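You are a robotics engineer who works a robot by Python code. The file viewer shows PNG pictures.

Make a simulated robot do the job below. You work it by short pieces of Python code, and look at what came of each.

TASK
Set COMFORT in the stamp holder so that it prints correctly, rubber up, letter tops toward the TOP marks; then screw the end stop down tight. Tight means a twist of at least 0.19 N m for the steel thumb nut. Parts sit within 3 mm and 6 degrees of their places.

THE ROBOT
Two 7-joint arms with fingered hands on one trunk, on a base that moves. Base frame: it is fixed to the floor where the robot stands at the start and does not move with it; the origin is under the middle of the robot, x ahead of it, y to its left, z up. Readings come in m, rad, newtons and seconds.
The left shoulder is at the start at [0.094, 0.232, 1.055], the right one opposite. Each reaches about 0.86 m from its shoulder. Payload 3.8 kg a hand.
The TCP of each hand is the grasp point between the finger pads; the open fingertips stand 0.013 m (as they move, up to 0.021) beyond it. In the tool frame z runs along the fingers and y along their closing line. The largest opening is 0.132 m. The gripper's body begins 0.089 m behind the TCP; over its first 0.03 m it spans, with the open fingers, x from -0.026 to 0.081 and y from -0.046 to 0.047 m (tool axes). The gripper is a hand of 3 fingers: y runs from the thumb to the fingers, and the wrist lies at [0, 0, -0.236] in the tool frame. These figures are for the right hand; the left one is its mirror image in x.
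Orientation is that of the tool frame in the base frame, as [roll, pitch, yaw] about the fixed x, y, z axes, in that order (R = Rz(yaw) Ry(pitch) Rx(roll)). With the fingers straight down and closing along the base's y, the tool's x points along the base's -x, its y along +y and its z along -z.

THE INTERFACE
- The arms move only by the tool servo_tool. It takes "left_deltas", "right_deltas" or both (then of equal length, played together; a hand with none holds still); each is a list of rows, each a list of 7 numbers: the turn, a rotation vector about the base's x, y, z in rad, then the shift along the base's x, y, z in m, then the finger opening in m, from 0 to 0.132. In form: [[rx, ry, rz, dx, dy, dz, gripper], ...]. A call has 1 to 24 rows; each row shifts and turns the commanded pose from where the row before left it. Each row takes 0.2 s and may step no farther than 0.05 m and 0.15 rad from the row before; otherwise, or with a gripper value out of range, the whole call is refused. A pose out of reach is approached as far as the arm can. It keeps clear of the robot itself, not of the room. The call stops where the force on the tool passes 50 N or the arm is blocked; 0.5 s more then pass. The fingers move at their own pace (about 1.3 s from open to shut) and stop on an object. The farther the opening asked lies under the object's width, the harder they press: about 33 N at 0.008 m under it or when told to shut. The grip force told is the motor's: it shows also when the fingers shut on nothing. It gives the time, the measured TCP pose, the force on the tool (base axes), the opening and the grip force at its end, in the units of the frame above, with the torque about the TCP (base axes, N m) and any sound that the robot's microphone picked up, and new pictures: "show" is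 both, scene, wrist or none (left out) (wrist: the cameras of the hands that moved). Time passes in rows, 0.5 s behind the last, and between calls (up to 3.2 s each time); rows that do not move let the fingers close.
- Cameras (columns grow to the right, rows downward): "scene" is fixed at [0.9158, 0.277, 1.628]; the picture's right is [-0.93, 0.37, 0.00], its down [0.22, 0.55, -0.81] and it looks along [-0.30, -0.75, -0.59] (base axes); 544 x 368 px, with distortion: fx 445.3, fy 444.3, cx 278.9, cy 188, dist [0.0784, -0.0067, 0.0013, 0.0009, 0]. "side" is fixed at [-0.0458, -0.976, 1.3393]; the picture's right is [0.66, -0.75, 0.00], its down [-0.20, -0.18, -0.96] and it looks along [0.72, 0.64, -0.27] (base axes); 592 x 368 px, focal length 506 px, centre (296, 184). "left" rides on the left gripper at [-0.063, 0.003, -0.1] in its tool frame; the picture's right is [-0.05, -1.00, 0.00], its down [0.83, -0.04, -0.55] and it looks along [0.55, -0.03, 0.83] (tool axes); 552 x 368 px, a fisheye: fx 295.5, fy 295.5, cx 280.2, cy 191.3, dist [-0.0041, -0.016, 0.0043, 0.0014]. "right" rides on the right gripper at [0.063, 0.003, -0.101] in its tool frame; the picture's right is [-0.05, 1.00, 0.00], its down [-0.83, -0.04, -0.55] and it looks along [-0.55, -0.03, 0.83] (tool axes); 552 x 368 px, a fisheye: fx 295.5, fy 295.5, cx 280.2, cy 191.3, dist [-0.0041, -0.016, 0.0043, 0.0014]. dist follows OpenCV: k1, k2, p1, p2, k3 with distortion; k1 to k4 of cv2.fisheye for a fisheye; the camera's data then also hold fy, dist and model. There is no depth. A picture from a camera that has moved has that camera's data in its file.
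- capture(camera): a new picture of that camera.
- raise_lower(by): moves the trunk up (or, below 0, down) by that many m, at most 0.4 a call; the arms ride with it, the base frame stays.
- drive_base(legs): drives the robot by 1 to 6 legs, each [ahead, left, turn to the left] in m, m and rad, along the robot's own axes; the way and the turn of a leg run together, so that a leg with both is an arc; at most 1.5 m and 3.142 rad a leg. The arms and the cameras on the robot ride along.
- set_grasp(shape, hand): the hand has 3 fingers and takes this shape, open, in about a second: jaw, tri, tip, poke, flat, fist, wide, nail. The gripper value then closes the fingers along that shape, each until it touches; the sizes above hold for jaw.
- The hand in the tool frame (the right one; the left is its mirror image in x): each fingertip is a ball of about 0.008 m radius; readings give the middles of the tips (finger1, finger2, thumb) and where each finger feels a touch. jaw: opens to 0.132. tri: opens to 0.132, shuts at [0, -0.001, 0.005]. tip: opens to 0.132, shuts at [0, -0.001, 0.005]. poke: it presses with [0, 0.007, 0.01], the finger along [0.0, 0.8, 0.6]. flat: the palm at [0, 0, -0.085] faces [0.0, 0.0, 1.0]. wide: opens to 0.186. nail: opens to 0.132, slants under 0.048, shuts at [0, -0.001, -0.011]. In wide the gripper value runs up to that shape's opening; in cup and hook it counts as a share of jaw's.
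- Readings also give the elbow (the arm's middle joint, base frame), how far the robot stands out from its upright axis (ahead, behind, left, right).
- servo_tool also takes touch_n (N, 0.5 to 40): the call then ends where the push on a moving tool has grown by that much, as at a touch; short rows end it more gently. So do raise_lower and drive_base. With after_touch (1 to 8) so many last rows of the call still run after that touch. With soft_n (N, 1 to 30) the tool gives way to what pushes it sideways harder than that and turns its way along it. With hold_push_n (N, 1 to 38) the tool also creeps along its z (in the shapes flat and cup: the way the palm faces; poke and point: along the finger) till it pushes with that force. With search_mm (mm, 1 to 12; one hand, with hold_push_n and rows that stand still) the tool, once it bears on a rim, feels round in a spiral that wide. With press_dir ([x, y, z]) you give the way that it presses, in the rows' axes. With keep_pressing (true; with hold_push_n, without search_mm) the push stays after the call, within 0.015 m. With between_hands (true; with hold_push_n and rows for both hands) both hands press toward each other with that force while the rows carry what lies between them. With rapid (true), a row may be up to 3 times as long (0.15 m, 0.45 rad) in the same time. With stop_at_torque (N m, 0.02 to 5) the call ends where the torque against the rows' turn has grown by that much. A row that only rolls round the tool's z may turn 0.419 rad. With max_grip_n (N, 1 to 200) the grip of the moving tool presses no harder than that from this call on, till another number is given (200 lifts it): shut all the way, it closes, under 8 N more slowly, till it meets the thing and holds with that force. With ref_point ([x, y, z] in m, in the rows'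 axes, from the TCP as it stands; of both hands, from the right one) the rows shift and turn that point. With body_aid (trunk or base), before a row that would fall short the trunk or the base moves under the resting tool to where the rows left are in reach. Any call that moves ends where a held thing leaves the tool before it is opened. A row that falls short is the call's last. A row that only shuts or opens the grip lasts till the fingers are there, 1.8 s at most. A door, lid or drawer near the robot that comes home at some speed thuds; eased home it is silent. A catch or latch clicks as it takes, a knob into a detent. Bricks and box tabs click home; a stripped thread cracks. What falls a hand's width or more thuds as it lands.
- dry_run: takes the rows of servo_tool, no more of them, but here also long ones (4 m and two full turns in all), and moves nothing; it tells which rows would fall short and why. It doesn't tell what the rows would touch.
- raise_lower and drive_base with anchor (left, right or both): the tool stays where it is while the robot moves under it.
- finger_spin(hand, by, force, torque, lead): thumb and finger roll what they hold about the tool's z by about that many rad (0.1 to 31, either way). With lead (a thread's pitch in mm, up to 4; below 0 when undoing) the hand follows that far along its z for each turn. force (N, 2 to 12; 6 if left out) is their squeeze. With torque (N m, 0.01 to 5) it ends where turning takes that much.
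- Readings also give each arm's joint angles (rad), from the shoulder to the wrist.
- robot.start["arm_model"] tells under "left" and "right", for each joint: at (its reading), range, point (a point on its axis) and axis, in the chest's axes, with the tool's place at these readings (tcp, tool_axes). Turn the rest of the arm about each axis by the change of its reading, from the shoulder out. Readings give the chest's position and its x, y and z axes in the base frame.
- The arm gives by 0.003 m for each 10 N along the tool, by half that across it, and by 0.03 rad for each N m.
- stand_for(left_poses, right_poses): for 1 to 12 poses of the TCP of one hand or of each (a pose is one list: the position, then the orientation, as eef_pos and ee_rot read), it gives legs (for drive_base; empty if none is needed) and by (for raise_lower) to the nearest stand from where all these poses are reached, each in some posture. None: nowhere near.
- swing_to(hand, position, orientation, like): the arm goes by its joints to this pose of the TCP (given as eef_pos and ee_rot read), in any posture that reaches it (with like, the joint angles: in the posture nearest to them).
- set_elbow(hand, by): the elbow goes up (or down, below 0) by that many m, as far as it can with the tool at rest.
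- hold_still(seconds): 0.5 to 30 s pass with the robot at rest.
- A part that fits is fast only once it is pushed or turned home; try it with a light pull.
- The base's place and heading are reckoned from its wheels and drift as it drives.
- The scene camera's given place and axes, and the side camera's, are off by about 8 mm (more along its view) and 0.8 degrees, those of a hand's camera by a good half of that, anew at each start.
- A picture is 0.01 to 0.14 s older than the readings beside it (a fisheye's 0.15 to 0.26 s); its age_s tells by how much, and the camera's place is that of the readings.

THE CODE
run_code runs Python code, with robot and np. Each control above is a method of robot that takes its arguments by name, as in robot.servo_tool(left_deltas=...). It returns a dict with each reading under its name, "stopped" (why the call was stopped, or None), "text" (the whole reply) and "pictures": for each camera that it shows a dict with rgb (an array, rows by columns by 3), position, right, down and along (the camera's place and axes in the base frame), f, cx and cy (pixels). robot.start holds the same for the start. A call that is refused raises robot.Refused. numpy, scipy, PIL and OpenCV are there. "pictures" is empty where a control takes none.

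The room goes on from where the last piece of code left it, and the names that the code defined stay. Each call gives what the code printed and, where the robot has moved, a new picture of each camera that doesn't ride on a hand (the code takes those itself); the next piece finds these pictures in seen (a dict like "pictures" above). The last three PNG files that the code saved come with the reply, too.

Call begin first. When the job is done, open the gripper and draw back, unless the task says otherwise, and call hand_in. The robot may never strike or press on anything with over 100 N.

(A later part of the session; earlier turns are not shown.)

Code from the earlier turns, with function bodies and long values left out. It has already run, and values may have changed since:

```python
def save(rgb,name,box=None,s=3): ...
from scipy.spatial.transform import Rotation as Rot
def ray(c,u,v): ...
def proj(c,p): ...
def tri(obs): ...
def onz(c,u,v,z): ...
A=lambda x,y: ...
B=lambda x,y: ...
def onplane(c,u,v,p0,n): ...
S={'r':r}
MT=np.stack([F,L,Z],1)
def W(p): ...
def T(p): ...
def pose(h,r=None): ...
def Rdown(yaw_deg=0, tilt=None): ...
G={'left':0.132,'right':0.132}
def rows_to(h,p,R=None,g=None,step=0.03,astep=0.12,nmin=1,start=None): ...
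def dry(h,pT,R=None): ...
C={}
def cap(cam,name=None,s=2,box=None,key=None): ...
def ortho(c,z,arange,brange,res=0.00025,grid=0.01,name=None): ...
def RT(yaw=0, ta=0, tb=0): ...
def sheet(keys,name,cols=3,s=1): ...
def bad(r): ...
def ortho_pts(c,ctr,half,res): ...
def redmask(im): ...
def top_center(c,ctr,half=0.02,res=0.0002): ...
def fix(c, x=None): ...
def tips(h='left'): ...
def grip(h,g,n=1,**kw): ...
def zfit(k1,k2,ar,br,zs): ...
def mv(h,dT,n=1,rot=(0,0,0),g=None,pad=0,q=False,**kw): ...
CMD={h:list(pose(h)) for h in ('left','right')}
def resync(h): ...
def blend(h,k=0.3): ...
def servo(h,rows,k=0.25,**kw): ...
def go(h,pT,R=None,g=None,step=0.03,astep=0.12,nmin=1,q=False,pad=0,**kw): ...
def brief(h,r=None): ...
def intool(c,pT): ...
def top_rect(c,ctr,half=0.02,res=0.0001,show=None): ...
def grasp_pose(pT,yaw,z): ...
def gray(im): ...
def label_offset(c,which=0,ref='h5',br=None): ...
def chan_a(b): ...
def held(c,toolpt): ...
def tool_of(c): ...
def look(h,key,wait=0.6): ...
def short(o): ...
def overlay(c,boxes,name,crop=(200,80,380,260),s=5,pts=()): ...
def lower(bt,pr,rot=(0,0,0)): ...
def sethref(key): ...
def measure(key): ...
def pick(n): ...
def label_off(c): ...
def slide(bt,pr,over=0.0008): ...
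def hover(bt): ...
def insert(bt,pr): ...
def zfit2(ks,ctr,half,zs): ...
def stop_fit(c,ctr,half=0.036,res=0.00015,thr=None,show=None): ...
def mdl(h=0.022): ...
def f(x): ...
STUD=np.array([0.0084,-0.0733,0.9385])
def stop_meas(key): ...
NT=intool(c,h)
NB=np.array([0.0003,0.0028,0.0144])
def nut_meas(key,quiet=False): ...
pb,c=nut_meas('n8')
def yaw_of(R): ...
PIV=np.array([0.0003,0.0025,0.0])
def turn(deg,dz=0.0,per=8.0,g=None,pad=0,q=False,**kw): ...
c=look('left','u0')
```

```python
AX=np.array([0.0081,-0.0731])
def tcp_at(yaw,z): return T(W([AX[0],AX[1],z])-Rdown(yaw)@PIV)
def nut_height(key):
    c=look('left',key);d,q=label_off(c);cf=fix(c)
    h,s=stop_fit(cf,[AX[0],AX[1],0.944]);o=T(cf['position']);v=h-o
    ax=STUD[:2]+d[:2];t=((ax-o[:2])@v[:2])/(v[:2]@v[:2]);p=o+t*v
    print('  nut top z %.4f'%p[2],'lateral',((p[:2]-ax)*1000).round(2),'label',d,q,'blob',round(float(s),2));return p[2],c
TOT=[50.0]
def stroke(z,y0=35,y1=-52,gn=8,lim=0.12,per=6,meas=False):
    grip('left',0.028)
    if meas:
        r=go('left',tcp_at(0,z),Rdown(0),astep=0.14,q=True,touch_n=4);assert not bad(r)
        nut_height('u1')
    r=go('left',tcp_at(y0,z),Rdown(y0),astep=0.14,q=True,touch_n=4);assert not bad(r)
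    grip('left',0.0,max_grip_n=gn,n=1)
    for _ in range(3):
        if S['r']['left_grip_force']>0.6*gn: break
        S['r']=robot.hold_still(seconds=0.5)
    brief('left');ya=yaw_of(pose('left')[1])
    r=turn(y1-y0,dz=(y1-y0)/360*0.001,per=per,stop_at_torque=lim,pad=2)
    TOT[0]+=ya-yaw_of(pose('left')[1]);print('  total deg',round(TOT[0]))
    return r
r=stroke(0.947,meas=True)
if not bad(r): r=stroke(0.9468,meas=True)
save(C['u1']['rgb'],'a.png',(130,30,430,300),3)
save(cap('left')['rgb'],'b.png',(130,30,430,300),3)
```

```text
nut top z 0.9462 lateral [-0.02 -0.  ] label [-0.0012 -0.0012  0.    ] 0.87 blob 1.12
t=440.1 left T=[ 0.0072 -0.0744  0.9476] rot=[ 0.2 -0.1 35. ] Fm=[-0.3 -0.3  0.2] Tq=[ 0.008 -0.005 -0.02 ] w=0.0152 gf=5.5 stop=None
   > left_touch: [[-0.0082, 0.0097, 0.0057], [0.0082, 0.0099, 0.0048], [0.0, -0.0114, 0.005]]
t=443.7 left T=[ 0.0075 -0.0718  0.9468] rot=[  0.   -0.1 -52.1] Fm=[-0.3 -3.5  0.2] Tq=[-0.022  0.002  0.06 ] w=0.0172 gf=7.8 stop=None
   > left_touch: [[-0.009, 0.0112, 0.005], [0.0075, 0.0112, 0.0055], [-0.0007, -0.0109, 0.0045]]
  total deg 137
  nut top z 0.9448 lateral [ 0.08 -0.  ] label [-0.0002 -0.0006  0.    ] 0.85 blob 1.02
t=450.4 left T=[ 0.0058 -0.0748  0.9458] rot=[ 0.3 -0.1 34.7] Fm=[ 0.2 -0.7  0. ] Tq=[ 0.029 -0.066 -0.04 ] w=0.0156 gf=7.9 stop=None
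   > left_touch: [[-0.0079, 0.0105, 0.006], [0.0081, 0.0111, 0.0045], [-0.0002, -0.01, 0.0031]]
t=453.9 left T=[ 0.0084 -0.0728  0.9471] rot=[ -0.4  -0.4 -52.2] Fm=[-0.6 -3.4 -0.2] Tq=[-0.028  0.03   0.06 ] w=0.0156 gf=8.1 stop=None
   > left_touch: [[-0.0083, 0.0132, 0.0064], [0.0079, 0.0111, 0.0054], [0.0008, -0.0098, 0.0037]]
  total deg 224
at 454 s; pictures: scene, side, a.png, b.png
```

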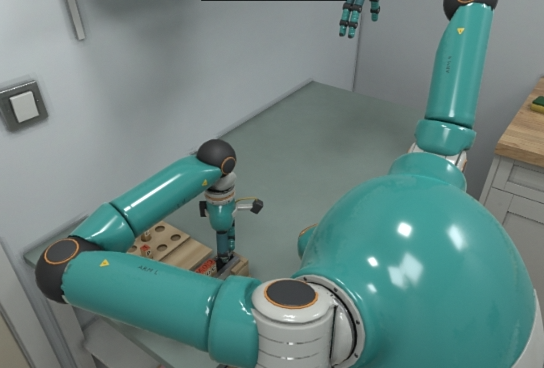

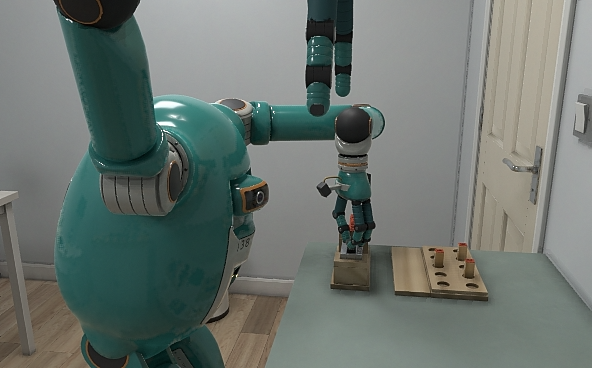

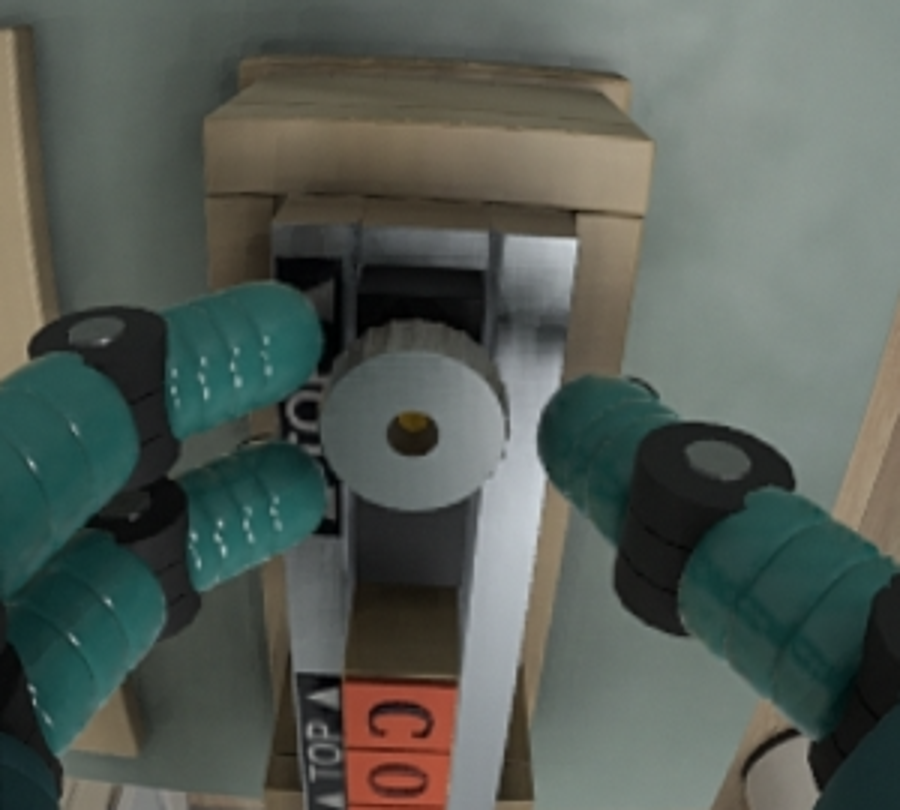

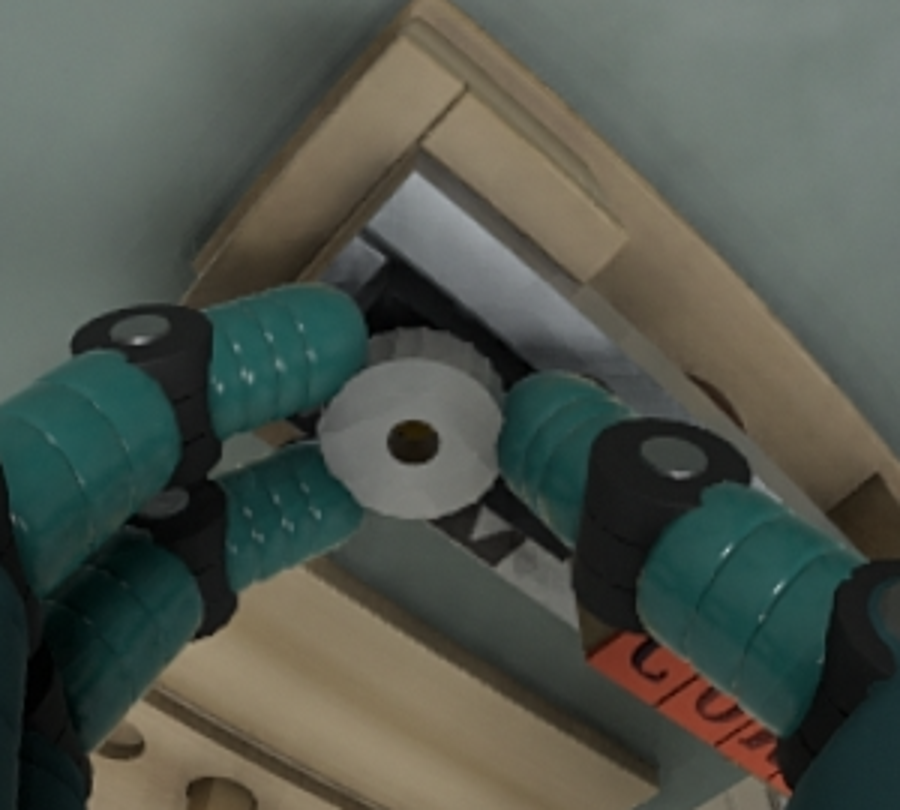

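```python
S['r']=robot.hold_still(seconds=1.0);brief('left')
turn(7,per=3,pad=3)
S['r']=robot.hold_still(seconds=1.0);brief('left')
grip('left',0.028);S['r']=robot.hold_still(seconds=1.0);brief('left')
c=look('left','u2');h,s=stop_fit(fix(c),[AX[0],AX[1],0.9455]);print(h,intool(c,h))
save(c['rgb'],'b.png',(130,30,430,300),3)
```

```text
t=454.9 left T=[ 0.0085 -0.0728  0.9472] rot=[ -0.4  -0.4 -52.2] Fm=[-0.7 -4.  -0.1] Tq=[-0.028 -0.006  0.03 ] w=0.0156 gf=8.3 stop=None
   > left_touch: [[-0.008, 0.0123, 0.0062], [0.0074, 0.0113, 0.0054], [0.0016, -0.0098, 0.0033]]
t=456.2 left T=[ 0.0084 -0.0732  0.947 ] rot=[ -0.1  -0.  -45.2] Fm=[ 0.1 -2.2 -0. ] Tq=[-0.019 -0.011 -0.04 ] w=0.0156 gf=8.0 stop=None
   > left_touch: [[-0.0103, 0.0104, 0.0062], [0.0078, 0.0107, 0.0053], [0.0002, -0.01, 0.004]]
t=457.2 left T=[ 0.0085 -0.0732  0.947 ] rot=[ -0.1  -0.  -45.2] Fm=[-0.6 -2.6  0.3] Tq=[ 0.001 -0.036 -0.05 ] w=0.0157 gf=8.2 stop=None
   > left_touch: [[-0.0093, 0.0114, 0.0061], [0.0075, 0.0106, 0.0044], [0.0004, -0.0098, 0.0033]]
t=459.2 left T=[ 0.007  -0.0711  0.9472] rot=[ -0.1  -0.  -45.1] Fm=[-0.2 -0.   0.1] Tq=[-0.008  0.005 -0.01 ] w=0.0282 gf=0.0 stop=None
[ 0.0081 -0.0732  0.9455] [-0.0004  0.0033  0.0024]
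at 460 s; pictures: scene, side, b.png
```

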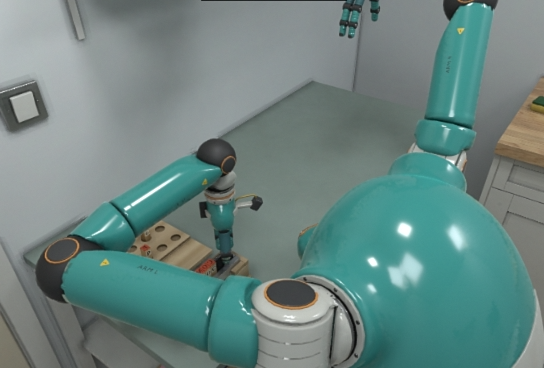

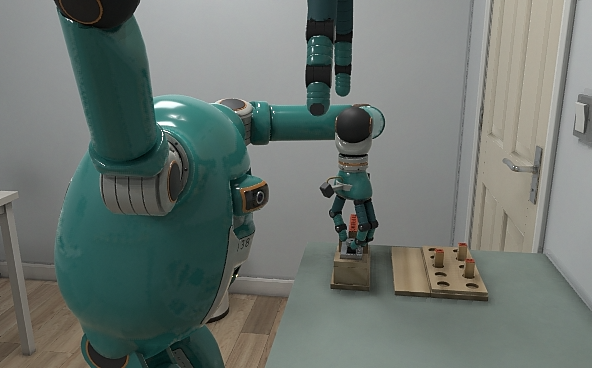

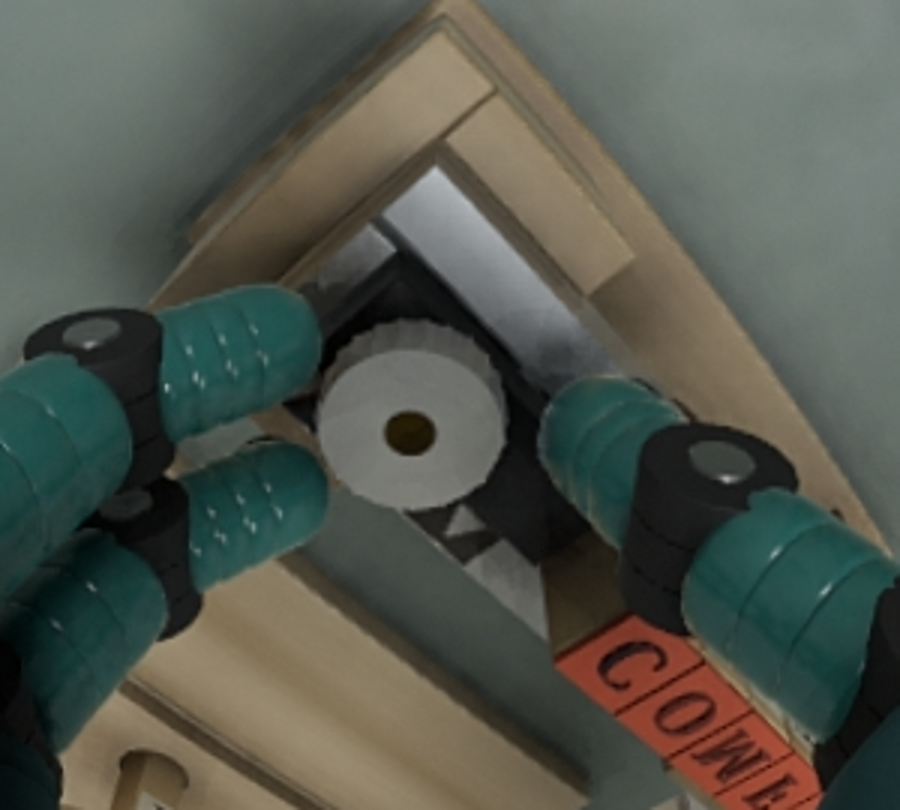

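```python
PIV=np.array([0.0,0.0014,0.0]);TOT[0]-=7
for i in range(5):
    r=stroke(0.9465,y0=33,y1=-50,meas=(i in(0,2,4)))
    if bad(r): break
save(C['u1']['rgb'],'a.png',(130,30,430,300),3)
save(cap('side')['rgb'],'b.png',(320,200,390,280),10)
```

```text
nut top z 0.9437 lateral [ 0.32 -0.01] label [-0.0005  0.0022  0.    ] 0.85 blob 0.98
t=464.8 left T=[ 0.0063 -0.0726  0.9463] rot=[-0.2 -0.  32.8] Fm=[-0.6 -0.   0.2] Tq=[0.019 0.011 0.   ] w=0.0159 gf=5.8 stop=None
   > left_touch: [[-0.0081, 0.0128, 0.0052], [0.007, 0.0095, 0.0045], [-0.0023, -0.0102, 0.0042]]
t=468.4 left T=[ 0.0064 -0.072   0.9465] rot=[ -0.   -0.2 -49.9] Fm=[2.2 1.4 0.2] Tq=[0.019 0.011 0.04 ] w=0.0174 gf=7.9 stop=None
   > left_touch: [[-0.0067, 0.0127, 0.0054], [0.0069, 0.0115, 0.0056], [-0.0011, -0.0098, 0.0036]]
  total deg 300
t=473.4 left T=[ 0.0067 -0.0727  0.946 ] rot=[ 0.1 -0.1 33.1] Fm=[-0.2  0.1  0.1] Tq=[ 0.053 -0.01   0.01 ] w=0.0173 gf=8.5 stop=None
   > left_touch: [[-0.0082, 0.0115, 0.005], [0.0065, 0.0099, 0.0052], [0.0, -0.0104, 0.0039]]
t=476.8 left T=[ 0.0074 -0.0729  0.9458] rot=[  0.3  -0.4 -50. ] Fm=[ 4.1 -0.3  0. ] Tq=[-0.005 -0.044  0.   ] w=0.0177 gf=8.1 stop=None
   > left_touch: [[-0.0081, 0.0122, 0.0046], [0.0069, 0.0111, 0.0054], [-0.0001, -0.01, 0.0045]]
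  total deg 383
  nut top z 0.9441 lateral [-0.48 -0.  ] label [-0.0009 -0.0006  0.    ] 0.88 blob 1.0
t=483.4 left T=[ 0.007  -0.0745  0.9477] rot=[-0.2  0.1 32.9] Fm=[-0.2 -0.4  0.2] Tq=[-0.019 -0.011  0.01 ] w=0.0174 gf=5.9 stop=None
   > left_touch: [[-0.0083, 0.011, 0.0053], [0.0077, 0.0099, 0.0052], [0.0001, -0.0111, 0.0039]]
t=486.8 left T=[ 0.0072 -0.0734  0.9477] rot=[  0.1   0.  -50.1] Fm=[ 2.7 -2.3  0.2] Tq=[-0.027 -0.042  0.05 ] w=0.0174 gf=8.5 stop=None
   > left_touch: [[-0.0085, 0.0107, 0.0055], [0.0075, 0.0095, 0.0047], [0.0019, -0.0112, 0.0046]]
  total deg 466
t=491.9 left T=[ 0.0063 -0.074   0.9482] rot=[ 0.1  0.1 33.2] Fm=[0.2 0.1 0.3] Tq=[-0.006  0.028 -0.01 ] w=0.0164 gf=4.9 stop=None
   > left_touch: [[-0.0093, 0.0103, 0.0067], [0.0067, 0.0075, 0.0058], [-0.0018, -0.0121, 0.0057]]
t=495.3 left T=[ 0.0069 -0.072   0.9474] rot=[  0.    0.2 -50.2] Fm=[ 4.3 -0.8  0.5] Tq=[-0.002 -0.058  0.02 ] w=0.0162 gf=7.8 stop=None
   > left_touch: [[-0.0079, 0.0136, 0.0058], [0.007, 0.0088, 0.0054], [-0.0005, -0.0103, 0.0042]]
  total deg 549
  nut top z 0.9441 lateral [-0.45  0.01] label [ 0.0003 -0.0011  0.    ] 0.86 blob 0.9
t=502.2 left T=[ 0.0058 -0.0721  0.9463] rot=[ 0.1  0.1 32.8] Fm=[-0.1  0.1  0.2] Tq=[ 0.002  0.022 -0.02 ] w=0.0177 gf=5.9 stop=None
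   > left_touch: [[-0.0077, 0.0119, 0.0045], [0.0054, 0.0088, 0.0043], [-0.0015, -0.0106, 0.0034]]
t=505.6 left T=[ 0.0076 -0.0729  0.9456] rot=[  0.3   0.1 -50.2] Fm=[ 4.5 -0.  -0.1] Tq=[-0.011 -0.017  0.05 ] w=0.0169 gf=7.3 stop=None
   > left_touch: [[-0.0077, 0.0124, 0.0049], [0.0073, 0.01, 0.0055], [0.0004, -0.0107, 0.0024]]
  total deg 632
at 506 s; pictures: scene, side, a.png, b.png
```

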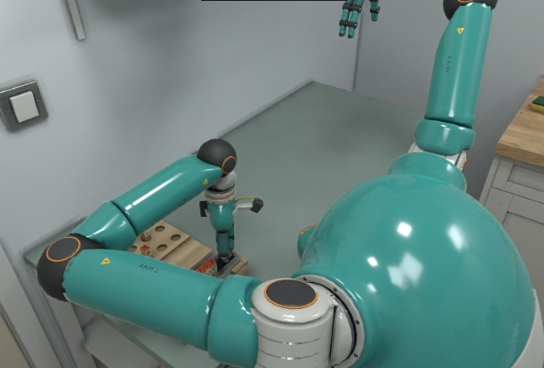

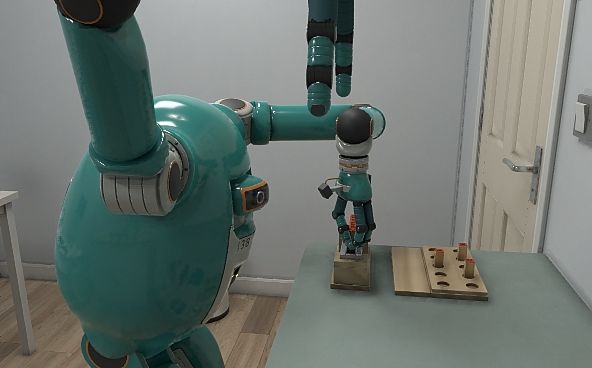

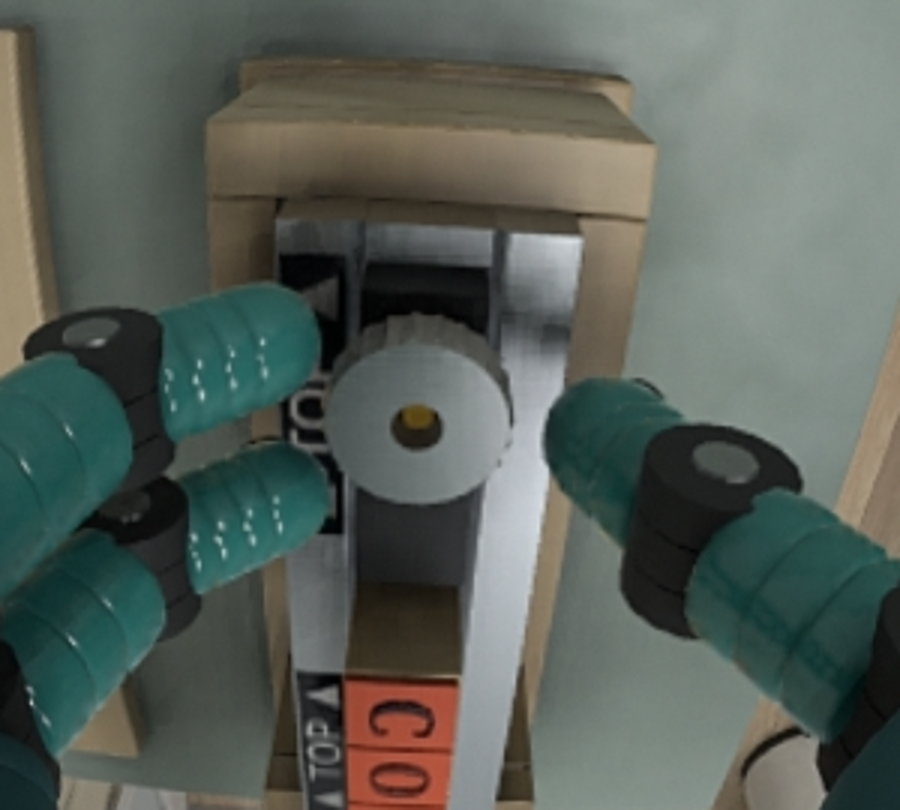

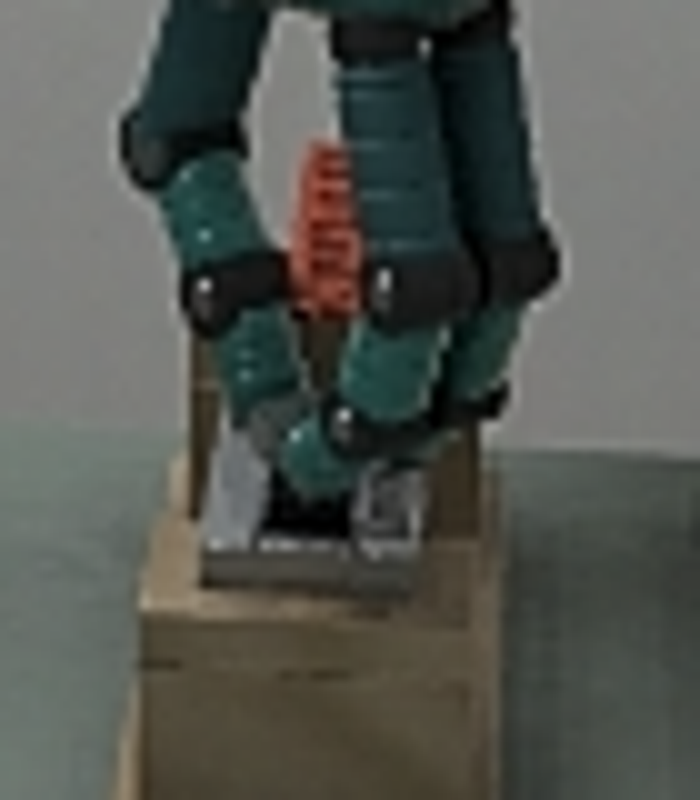

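```python
AX=np.array([0.0087,-0.0739])
for i in range(6):
    r=stroke(0.946,y0=33,y1=-50,meas=(i in(0,3,5)))
    if bad(r) or r['left_ft_torque'][2]>0.1: break
save(C['u1']['rgb'],'a.png',(130,30,430,300),3)
save(cap('side')['rgb'],'b.png',(320,200,390,280),10)
```

```text
nut top z 0.9429 lateral [-0.42  0.  ] label [-0.      0.0011  0.    ] 0.86 blob 1.01
t=512.5 left T=[ 0.0086 -0.0732  0.9452] rot=[ 0.  -0.2 33.1] Fm=[0.5 0.4 0.6] Tq=[ 0.003 -0.014  0.03 ] w=0.0158 gf=5.8 stop=None
   > left_touch: [[-0.009, 0.0082, 0.0043], [0.0083, 0.0074, 0.0064], [0.0006, -0.0136, 0.0037]]
t=515.9 left T=[ 0.0068 -0.0739  0.9465] rot=[ -0.2  -0.2 -50.2] Fm=[ 2.6 -1.8  0.6] Tq=[-0.019 -0.011  0.02 ] w=0.0164 gf=8.5 stop=None
   > left_touch: [[-0.0075, 0.0097, 0.0049], [0.0083, 0.008, 0.0059], [0.0009, -0.0135, 0.0031]]
  total deg 715
t=521.3 left T=[ 0.0084 -0.0754  0.9473] rot=[-0.  -0.1 32.8] Fm=[-0.  -0.1  0.1] Tq=[ 0.033  0.014 -0.02 ] w=0.018 gf=7.7 stop=None
   > left_touch: [[-0.0078, 0.01, 0.005], [0.0061, 0.0115, 0.0047], [0.0009, -0.0127, 0.0038]]
t=524.6 left T=[ 0.0075 -0.0731  0.9464] rot=[  0.1  -0.2 -50. ] Fm=[-1.7 -1.3  0.6] Tq=[-0.072 -0.001  0.   ] w=0.0166 gf=6.9 stop=None
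   > left_touch: [[-0.0076, 0.01, 0.0052], [0.0087, 0.0111, 0.0044], [0.0005, -0.0121, 0.004]]
  total deg 798
t=529.6 left T=[ 0.0089 -0.0746  0.9474] rot=[ 0.   0.1 32.8] Fm=[ 0.  -0.2  0.4] Tq=[0.011 0.017 0.01 ] w=0.016 gf=5.5 stop=None
   > left_touch: [[-0.007, 0.0114, 0.0054], [0.0071, 0.0109, 0.0053], [-0.0012, -0.0107, 0.0038]]
t=533.1 left T=[ 0.0086 -0.0735  0.9473] rot=[ -0.2  -0.  -50.1] Fm=[-0.6  1.8  0.8] Tq=[-0.041 -0.009 -0.02 ] w=0.0151 gf=8.0 stop=None
   > left_touch: [[-0.0084, 0.0101, 0.0059], [0.0078, 0.0114, 0.0059], [-0.001, -0.0104, 0.004]]
  total deg 881
  nut top z 0.9439 lateral [0.55 0.  ] label [-0.0004 -0.0005  0.    ] 0.86 blob 0.94
t=539.2 left T=[ 0.0066 -0.0753  0.9462] rot=[-0.2 -0.  32.7] Fm=[-0.  -0.1  0.3] Tq=[-0.011 -0.017 -0.01 ] w=0.0153 gf=7.9 stop=None
   > left_touch: [[-0.0077, 0.0111, 0.0058], [0.0075, 0.011, 0.0054], [0.0004, -0.0098, 0.0051]]
t=542.6 left T=[ 0.0078 -0.0734  0.9458] rot=[  0.    0.3 -50.2] Fm=[-2.9  1.4 -0.2] Tq=[-0.028  0.03   0.02 ] w=0.0154 gf=7.8 stop=None
   > left_touch: [[-0.0085, 0.011, 0.0058], [0.0092, 0.0108, 0.0048], [0.0002, -0.0102, 0.0043]]
  total deg 964
t=547.5 left T=[ 0.0063 -0.0756  0.9463] rot=[-0.1  0.3 32.8] Fm=[ 0.3 -0.1  0.3] Tq=[0.005 0.008 0.01 ] w=0.0179 gf=8.1 stop=None
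   > left_touch: [[-0.0072, 0.0115, 0.006], [0.0069, 0.0107, 0.0046], [0.0017, -0.0115, 0.0041]]
t=550.9 left T=[ 0.0071 -0.0735  0.9446] rot=[  0.1   0.1 -50.1] Fm=[-3.2  0.9  0.1] Tq=[-0.01  -0.053  0.02 ] w=0.0173 gf=7.9 stop=None
   > left_touch: [[-0.0069, 0.0109, 0.0053], [0.0075, 0.0112, 0.0047], [-0.0001, -0.0103, 0.0037]]
  total deg 1047
  nut top z 0.9429 lateral [ 0.45 -0.  ] label [-0.0005 -0.0018  0.    ] 0.85 blob 0.85
t=557.2 left T=[ 0.0068 -0.0762  0.9474] rot=[ 0.1 -0.  32.8] Fm=[ 0.  -0.1  0.5] Tq=[-0.006  0.028  0.01 ] w=0.0167 gf=6.5 stop=None
   > left_touch: [[-0.0073, 0.0114, 0.0055], [0.0086, 0.0125, 0.0055], [0.0002, -0.0115, 0.0034]]
t=560.6 left T=[ 0.0071 -0.0736  0.9472] rot=[  0.3   0.1 -49.8] Fm=[-1.   1.3 -0.1] Tq=[-0.003  0.014  0.01 ] w=0.015 gf=8.4 stop=None
   > left_touch: [[-0.0086, 0.0096, 0.0054], [0.0092, 0.0113, 0.0055], [-0.0002, -0.0105, 0.0046]]
  total deg 1130
at 561 s; pictures: scene, side, a.png, b.png
```

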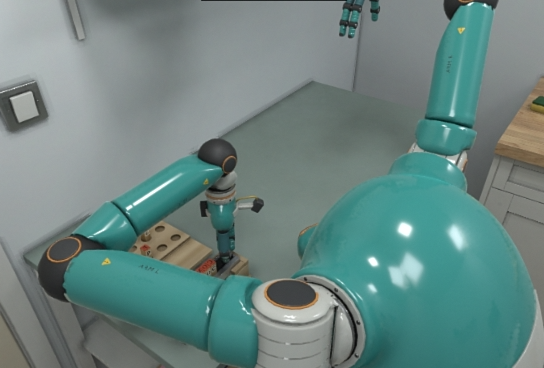

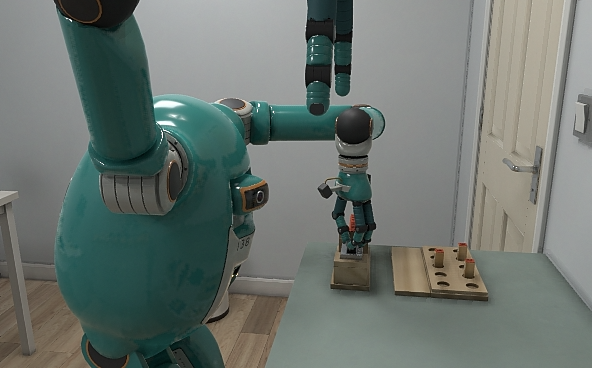

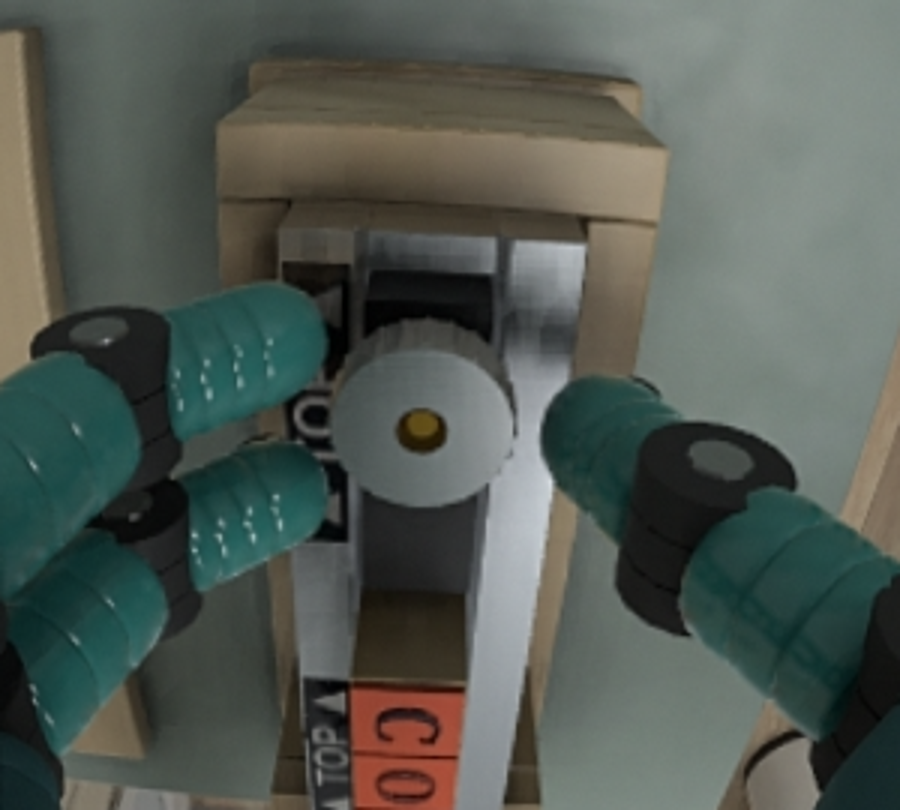

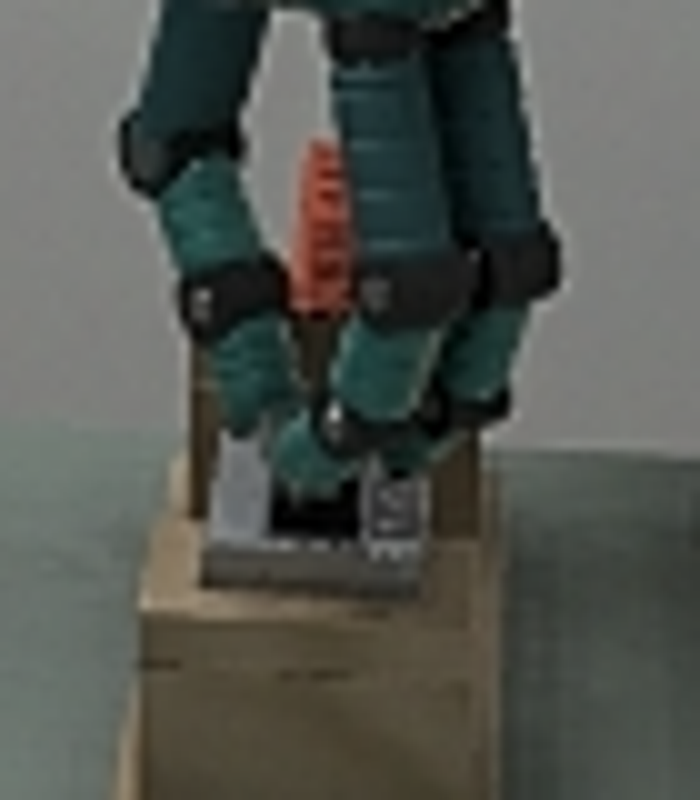

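```python
AX=np.array([0.0084,-0.0736])
for i in range(6):
    r=stroke(0.946,y0=33,y1=-50,gn=11,lim=0.11,per=5,meas=(i in(2,5)))
    if bad(r) or r['left_ft_torque'][2]>0.09: break
save(C['u1']['rgb'],'a.png',(130,30,430,300),3)
save(cap('left')['rgb'],'b.png',(130,30,430,300),3)
```

```text
t=565.6 left T=[ 0.0079 -0.0759  0.9468] rot=[ 0.2 -0.  32.8] Fm=[0.2 0.  0.2] Tq=[ 0.008 -0.005  0.02 ] w=0.0147 gf=10.3 stop=None
   > left_touch: [[-0.0081, 0.0102, 0.005], [0.0085, 0.0097, 0.0054], [-0.0008, -0.0119, 0.0043]]
t=569.6 left T=[ 0.0071 -0.074   0.9465] rot=[ -0.3  -0.2 -49.8] Fm=[ 0.2 -2.3 -0.5] Tq=[-0.019 -0.048  0.03 ] w=0.0154 gf=11.1 stop=None
   > left_touch: [[-0.0077, 0.0113, 0.0058], [0.0084, 0.0114, 0.0044], [0.001, -0.0112, 0.0036]]
  total deg 1212
t=574.6 left T=[ 0.0071 -0.0741  0.9451] rot=[-0.1 -0.3 32.9] Fm=[-0.2 -0.3  0.1] Tq=[-0.055 -0.012 -0.02 ] w=0.0176 gf=11.0 stop=None
   > left_touch: [[-0.0062, 0.0129, 0.0046], [0.0087, 0.0107, 0.0056], [-0.0001, -0.0099, 0.0045]]
t=578.9 left T=[ 0.0056 -0.0721  0.9478] rot=[  0.1  -0.2 -50.1] Fm=[1.5 0.6 0. ] Tq=[-0.011 -0.017  0.04 ] w=0.0165 gf=11.3 stop=None
   > left_touch: [[-0.0067, 0.0123, 0.0058], [0.007, 0.0125, 0.0041], [-0.0013, -0.01, 0.0038]]
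  total deg 1295
  nut top z 0.9414 lateral [-0.58 -0.  ] label [-0.0005 -0.0003  0.    ] 0.87 blob 0.84
t=584.9 left T=[ 0.0073 -0.0735  0.9461] rot=[ 0.1  0.1 32.8] Fm=[-0.2 -0.3  0.1] Tq=[-0.025  0.016 -0.03 ] w=0.016 gf=8.4 stop=None
   > left_touch: [[-0.0077, 0.0114, 0.0048], [0.0068, 0.0114, 0.0046], [-0.0012, -0.0111, 0.0035]]
t=589.6 left T=[ 0.0081 -0.0714  0.9477] rot=[  0.1   0.  -50. ] Fm=[ 0.2  0.2 -0. ] Tq=[-0.027 -0.042  0.   ] w=0.0148 gf=10.9 stop=None
   > left_touch: [[-0.0087, 0.0114, 0.005], [0.0078, 0.0106, 0.0052], [-0.001, -0.0099, 0.0046]]
  total deg 1378
t=595.3 left T=[ 0.0074 -0.0746  0.9467] rot=[ 0.2  0.  32.7] Fm=[-0.  -0.2  0.4] Tq=[ 0.039 -0.013  0.03 ] w=0.0139 gf=7.5 stop=None
   > left_touch: [[-0.0092, 0.0102, 0.0058], [0.0074, 0.0096, 0.0056], [-0.0009, -0.0114, 0.0049]]
t=599.3 left T=[ 0.0061 -0.0719  0.9464] rot=[  0.    0.1 -50. ] Fm=[ 0.1  0.4 -0.1] Tq=[-0.005 -0.044  0.06 ] w=0.0152 gf=10.8 stop=None
   > left_touch: [[-0.0078, 0.0106, 0.0042], [0.0075, 0.0099, 0.005], [0.0014, -0.0104, 0.0049]]
  total deg 1461
t=604.2 left T=[ 0.0071 -0.0746  0.9462] rot=[-0.1  0.2 32.9] Fm=[-0.5 -0.3  0.2] Tq=[-0.005 -0.008  0.03 ] w=0.0154 gf=10.6 stop=None
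   > left_touch: [[-0.0072, 0.0119, 0.0053], [0.0082, 0.0114, 0.0052], [-0.0001, -0.0113, 0.0035]]
t=609.2 left T=[ 0.008  -0.0734  0.9459] rot=[ -0.1  -0.  -17.5] F=[ 0.   1.3 -0.6] Tq=[-0.003  0.014  0.12 ] w=0.0163 gf=11.1 stop=stopped in row 11 (left hand): the torque grew by the amount asked; the commanded pose is now the measured one
   > left_touch: [[-0.0094, 0.0117, 0.005], [0.0073, 0.0108, 0.0032], [-0.0007, -0.0102, 0.0035]]
   > stopped in row 11 (left hand): the torque grew by the amount asked; the commanded pose is now the measured one
  total deg 1511
at 609 s; pictures: scene, side, a.png, b.png
```

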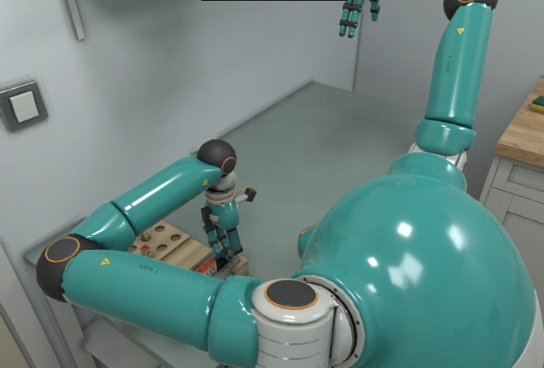

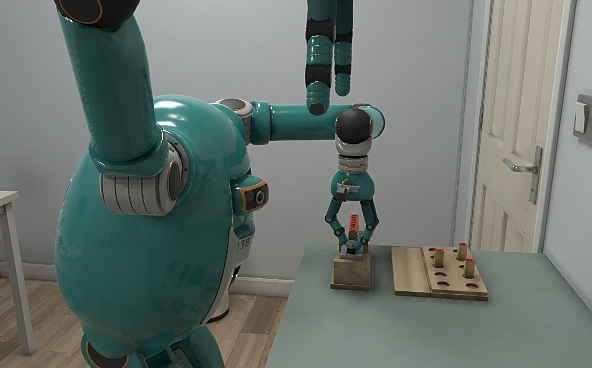

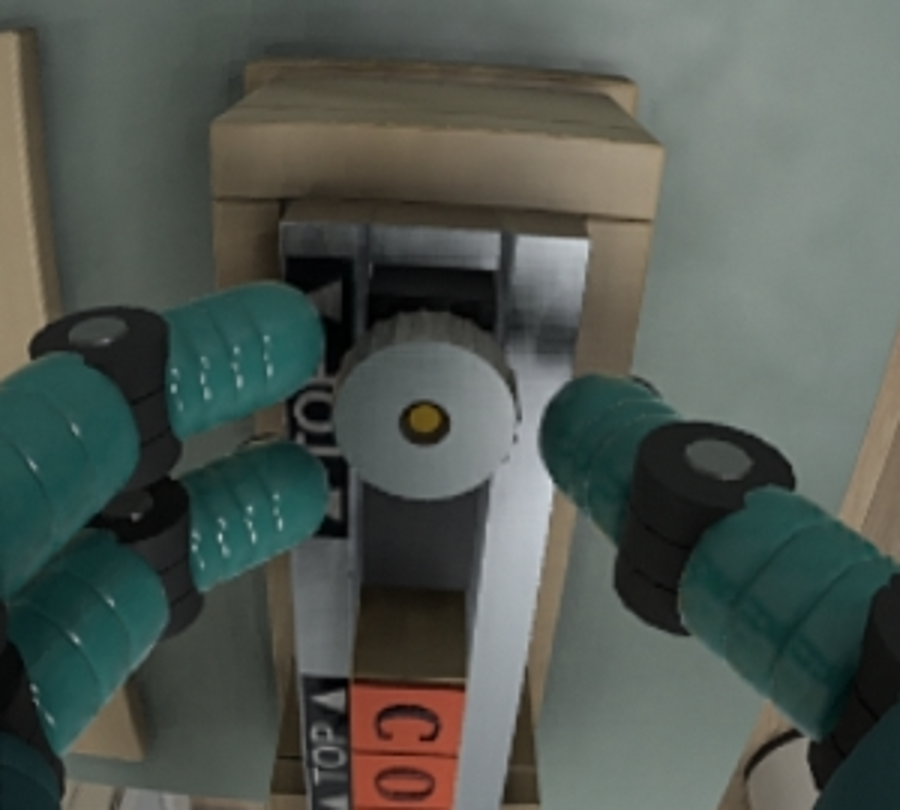

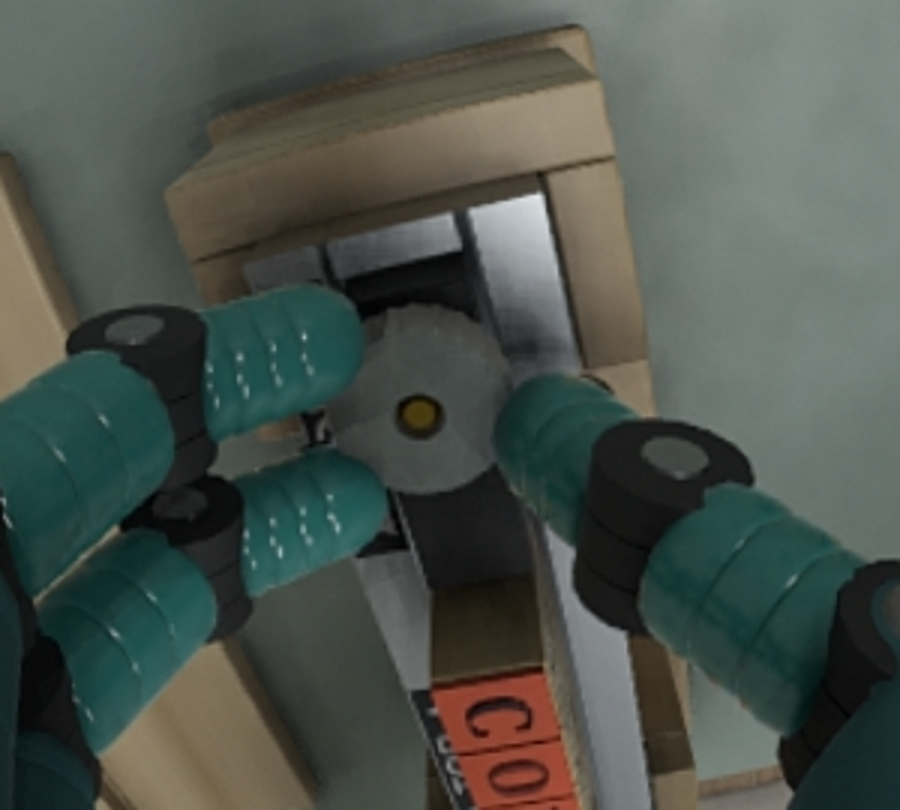

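```python
def tq(n=5):
    v=[];f=[]
    for _ in range(n):
        r=robot.hold_still(seconds=0.5);S['r']=r;v.append(r['left_ft_torque']);f.append(r['left_mean force'])
    return MT.T@np.mean(v,0),MT.T@np.mean(f,0)
print('held',tq())
grip('left',0.028)
r=go('left',tcp_at(8,0.946),Rdown(8),q=True,touch_n=4)
r=go('left',tcp_at(8,0.9432),Rdown(8),step=0.001,touch_n=2.5)
t0,f0=tq(8);print('free',t0,f0)
c=look('left','v0');print(label_off(c));sc0=cap('side')
grip('left',0.0,max_grip_n=26);S['r']=robot.hold_still(seconds=1.0);brief('left');print('gripped',tq())
for i in range(4):
    r=turn(-3,per=1,stop_at_torque=0.2,q=True)
    t,f=tq(4);print(round(yaw_of(pose('left')[1]),1),'torque',t-t0,'force',f,'grip',S['r']['left_grip_force'])
    if t[2]-t0[2]>0.2: break
c=look('left','v1');print(label_off(c));brief('left')
save(C['v0']['rgb'],'a.png',(130,30,430,300),3)
save(c['rgb'],'b.png',(130,30,430,300),3)
```

```text
held (array([ 0.0012, -0.0055,  0.088 ]), array([-0.5434,  0.6538, -0.05  ]))
t=615.1 left T=[ 0.0064 -0.074   0.9438] rot=[-0.1 -0.   7.9] F=[ 0.3 -0.3  0.2] Tq=[0.005 0.008 0.   ] w=0.0268 gf=0.2 stop=None
free [-0.0017 -0.0004 -0.0088] [-0.1093  0.061   0.05  ]
(array([-0.001 , -0.0008,  0.    ]), np.float64(0.91))
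t=621.9 left T=[ 0.0065 -0.0742  0.9436] rot=[-0.1 -0.2  7.9] Fm=[ 0.1 -0.4  0.2] Tq=[-0.019 -0.048 -0.04 ] w=0.0151 gf=18.5 stop=None
   > left_touch: [[-0.0089, 0.0116, 0.0053], [0.0132, 0.0131, 0.0121], [0.0, -0.0098, 0.0043]]
gripped (array([ 0.0084, -0.0908, -0.05  ]), array([ 0.0569, -0.5681, -0.024 ]))
4.6 torque [-0.0274 -0.073  -0.0213] force [-0.7612  0.6055 -0.12  ] grip 26.0
2.1 torque [ 0.007  -0.0238  0.0238] force [-0.6008  5.1531 -0.025 ] grip 26.1
-1.0 torque [-0.0081 -0.0289  0.0938] force [-1.3527  5.2303  0.7825] grip 25.6
-3.6 torque [ 0.0319 -0.0545  0.1388] force [0.1649 7.0047 0.64  ] grip 26.0
NO LABEL
(array([0., 0., 0.]), np.float64(0.79))
t=636.8 left T=[ 0.0062 -0.0697  0.9429] rot=[ 0.2  0.  -3.6] Fm=[0.1 6.8 0.4] Tq=[ 0.051 -0.068  0.12 ] w=0.0138 gf=25.9 stop=None
   > left_touch: [[-0.0106, 0.0138, 0.0051], [0.007, 0.007, 0.0027], [-0.002, -0.0088, 0.0043]]
at 637 s; pictures: scene, side, a.png, b.png
```

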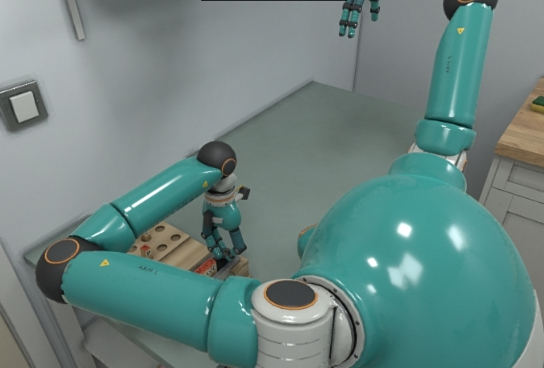

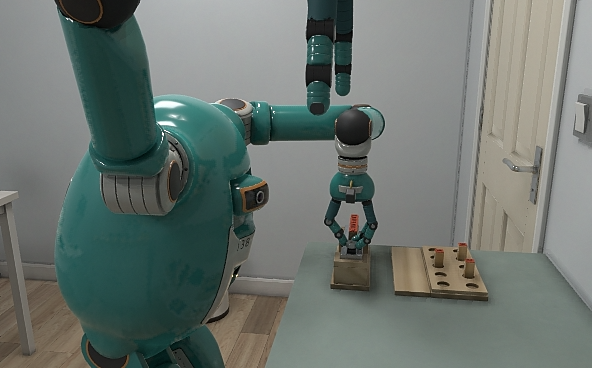

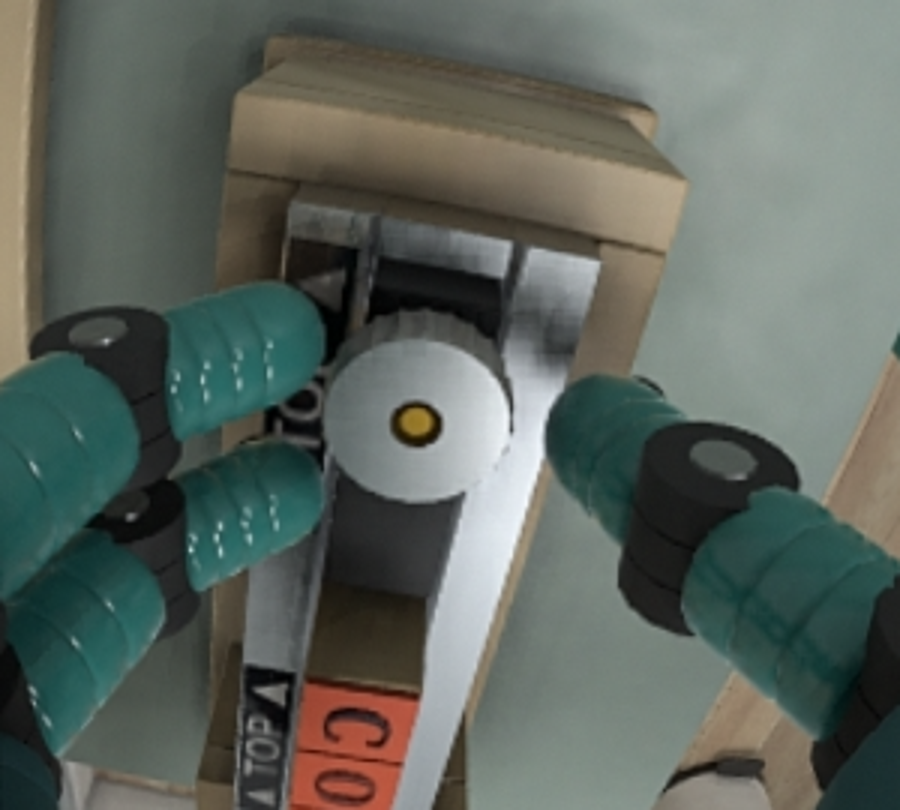

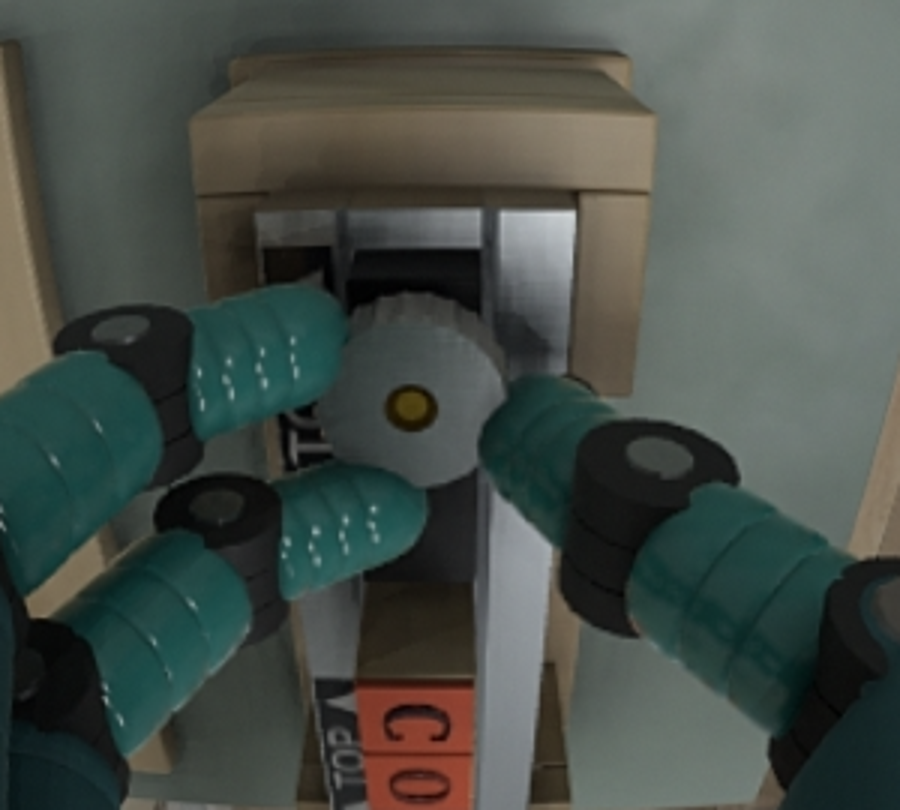

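```python
grip('left',0.03);S['r']=robot.hold_still(seconds=0.6);resync('left');brief('left')
r=go('left',tcp_at(-3,0.946),Rdown(-3),q=True,touch_n=4)
r=go('left',tcp_at(-14,0.946),Rdown(-14),q=True,touch_n=4)
r=go('left',tcp_at(-14,0.944),Rdown(-14),step=0.001,touch_n=2.5)
def nut_in_tool(key):
    c=look('left',key);pt,Rt=c['tool'];cf=fix(c)
    # outline centre of the nut's hole on the plane of the seated nut top
    h,s=stop_fit(cf,[AX[0],AX[1],0.942]);return intool(c,h),c
for it in range(2):
    n,c=nut_in_tool('v2');print(n,label_off(c))
    d=MT.T@(c['tool'][1]@(n-np.array([0.0008,0.0018,n[2]])))
    if np.hypot(*d[:2])<0.0005: break
    mv('left',(d[0]*0.8,d[1]*0.8,0),n=2,pad=1,q=True)
save(c['rgb'],'a.png',(130,30,430,300),3)
t0,f0=tq(8);print('free',t0,f0)
grip('left',0.0,max_grip_n=16);S['r']=robot.hold_still(seconds=1.0);brief('left');print('gripped',tq(),tips())
n,c=nut_in_tool('v3');print(n)
save(c['rgb'],'b.png',(130,30,430,300),3)
```

```text
t=639.5 left T=[ 0.0064 -0.0695  0.9429] rot=[ 0.2 -0.1 -3.3] Fm=[ 0.1  0.2 -0.3] Tq=[ 0.005  0.008 -0.02 ] w=0.0311 gf=0.0 stop=None
t=641.9 left T=[ 0.0067 -0.0773  0.9432] rot=[ -0.5   0.  -14.5] F=[-0.3  0.2 -0.2] Tq=[ 0.    0.   -0.01] w=0.0311 gf=0.1 stop=None
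[0.0017 0.0026 0.0029] (array([ 0.0001, -0.0014,  0.    ]), np.float64(0.9))
[0.0002 0.002  0.0018] (array([ 0.0007, -0.0016,  0.    ]), np.float64(0.9))
free [ 0.0041  0.0018 -0.005 ] [-0.0611  0.097  -0.0462]
t=650.7 left T=[ 0.0075 -0.0739  0.9442] rot=[ -0.3   0.  -14.6] Fm=[ 1.1  1.4 -0.2] Tq=[ 0.04  -0.049 -0.04 ] w=0.0157 gf=16.3 stop=None
   > left_touch: [[-0.0081, 0.0099, 0.0051], [0.0086, 0.0105, 0.0057], [-0.0001, -0.01, 0.0033]]
gripped (array([ 0.0098, -0.0181, -0.022 ]), array([ 1.0108,  2.4825, -0.068 ])) [[-0.012   0.0154  0.005 ]
 [ 0.0121  0.0158  0.0066]
 [ 0.0003 -0.0177  0.0038]]
[0.0002 0.0023 0.0018]
at 654 s; pictures: scene, side, a.png, b.png
```

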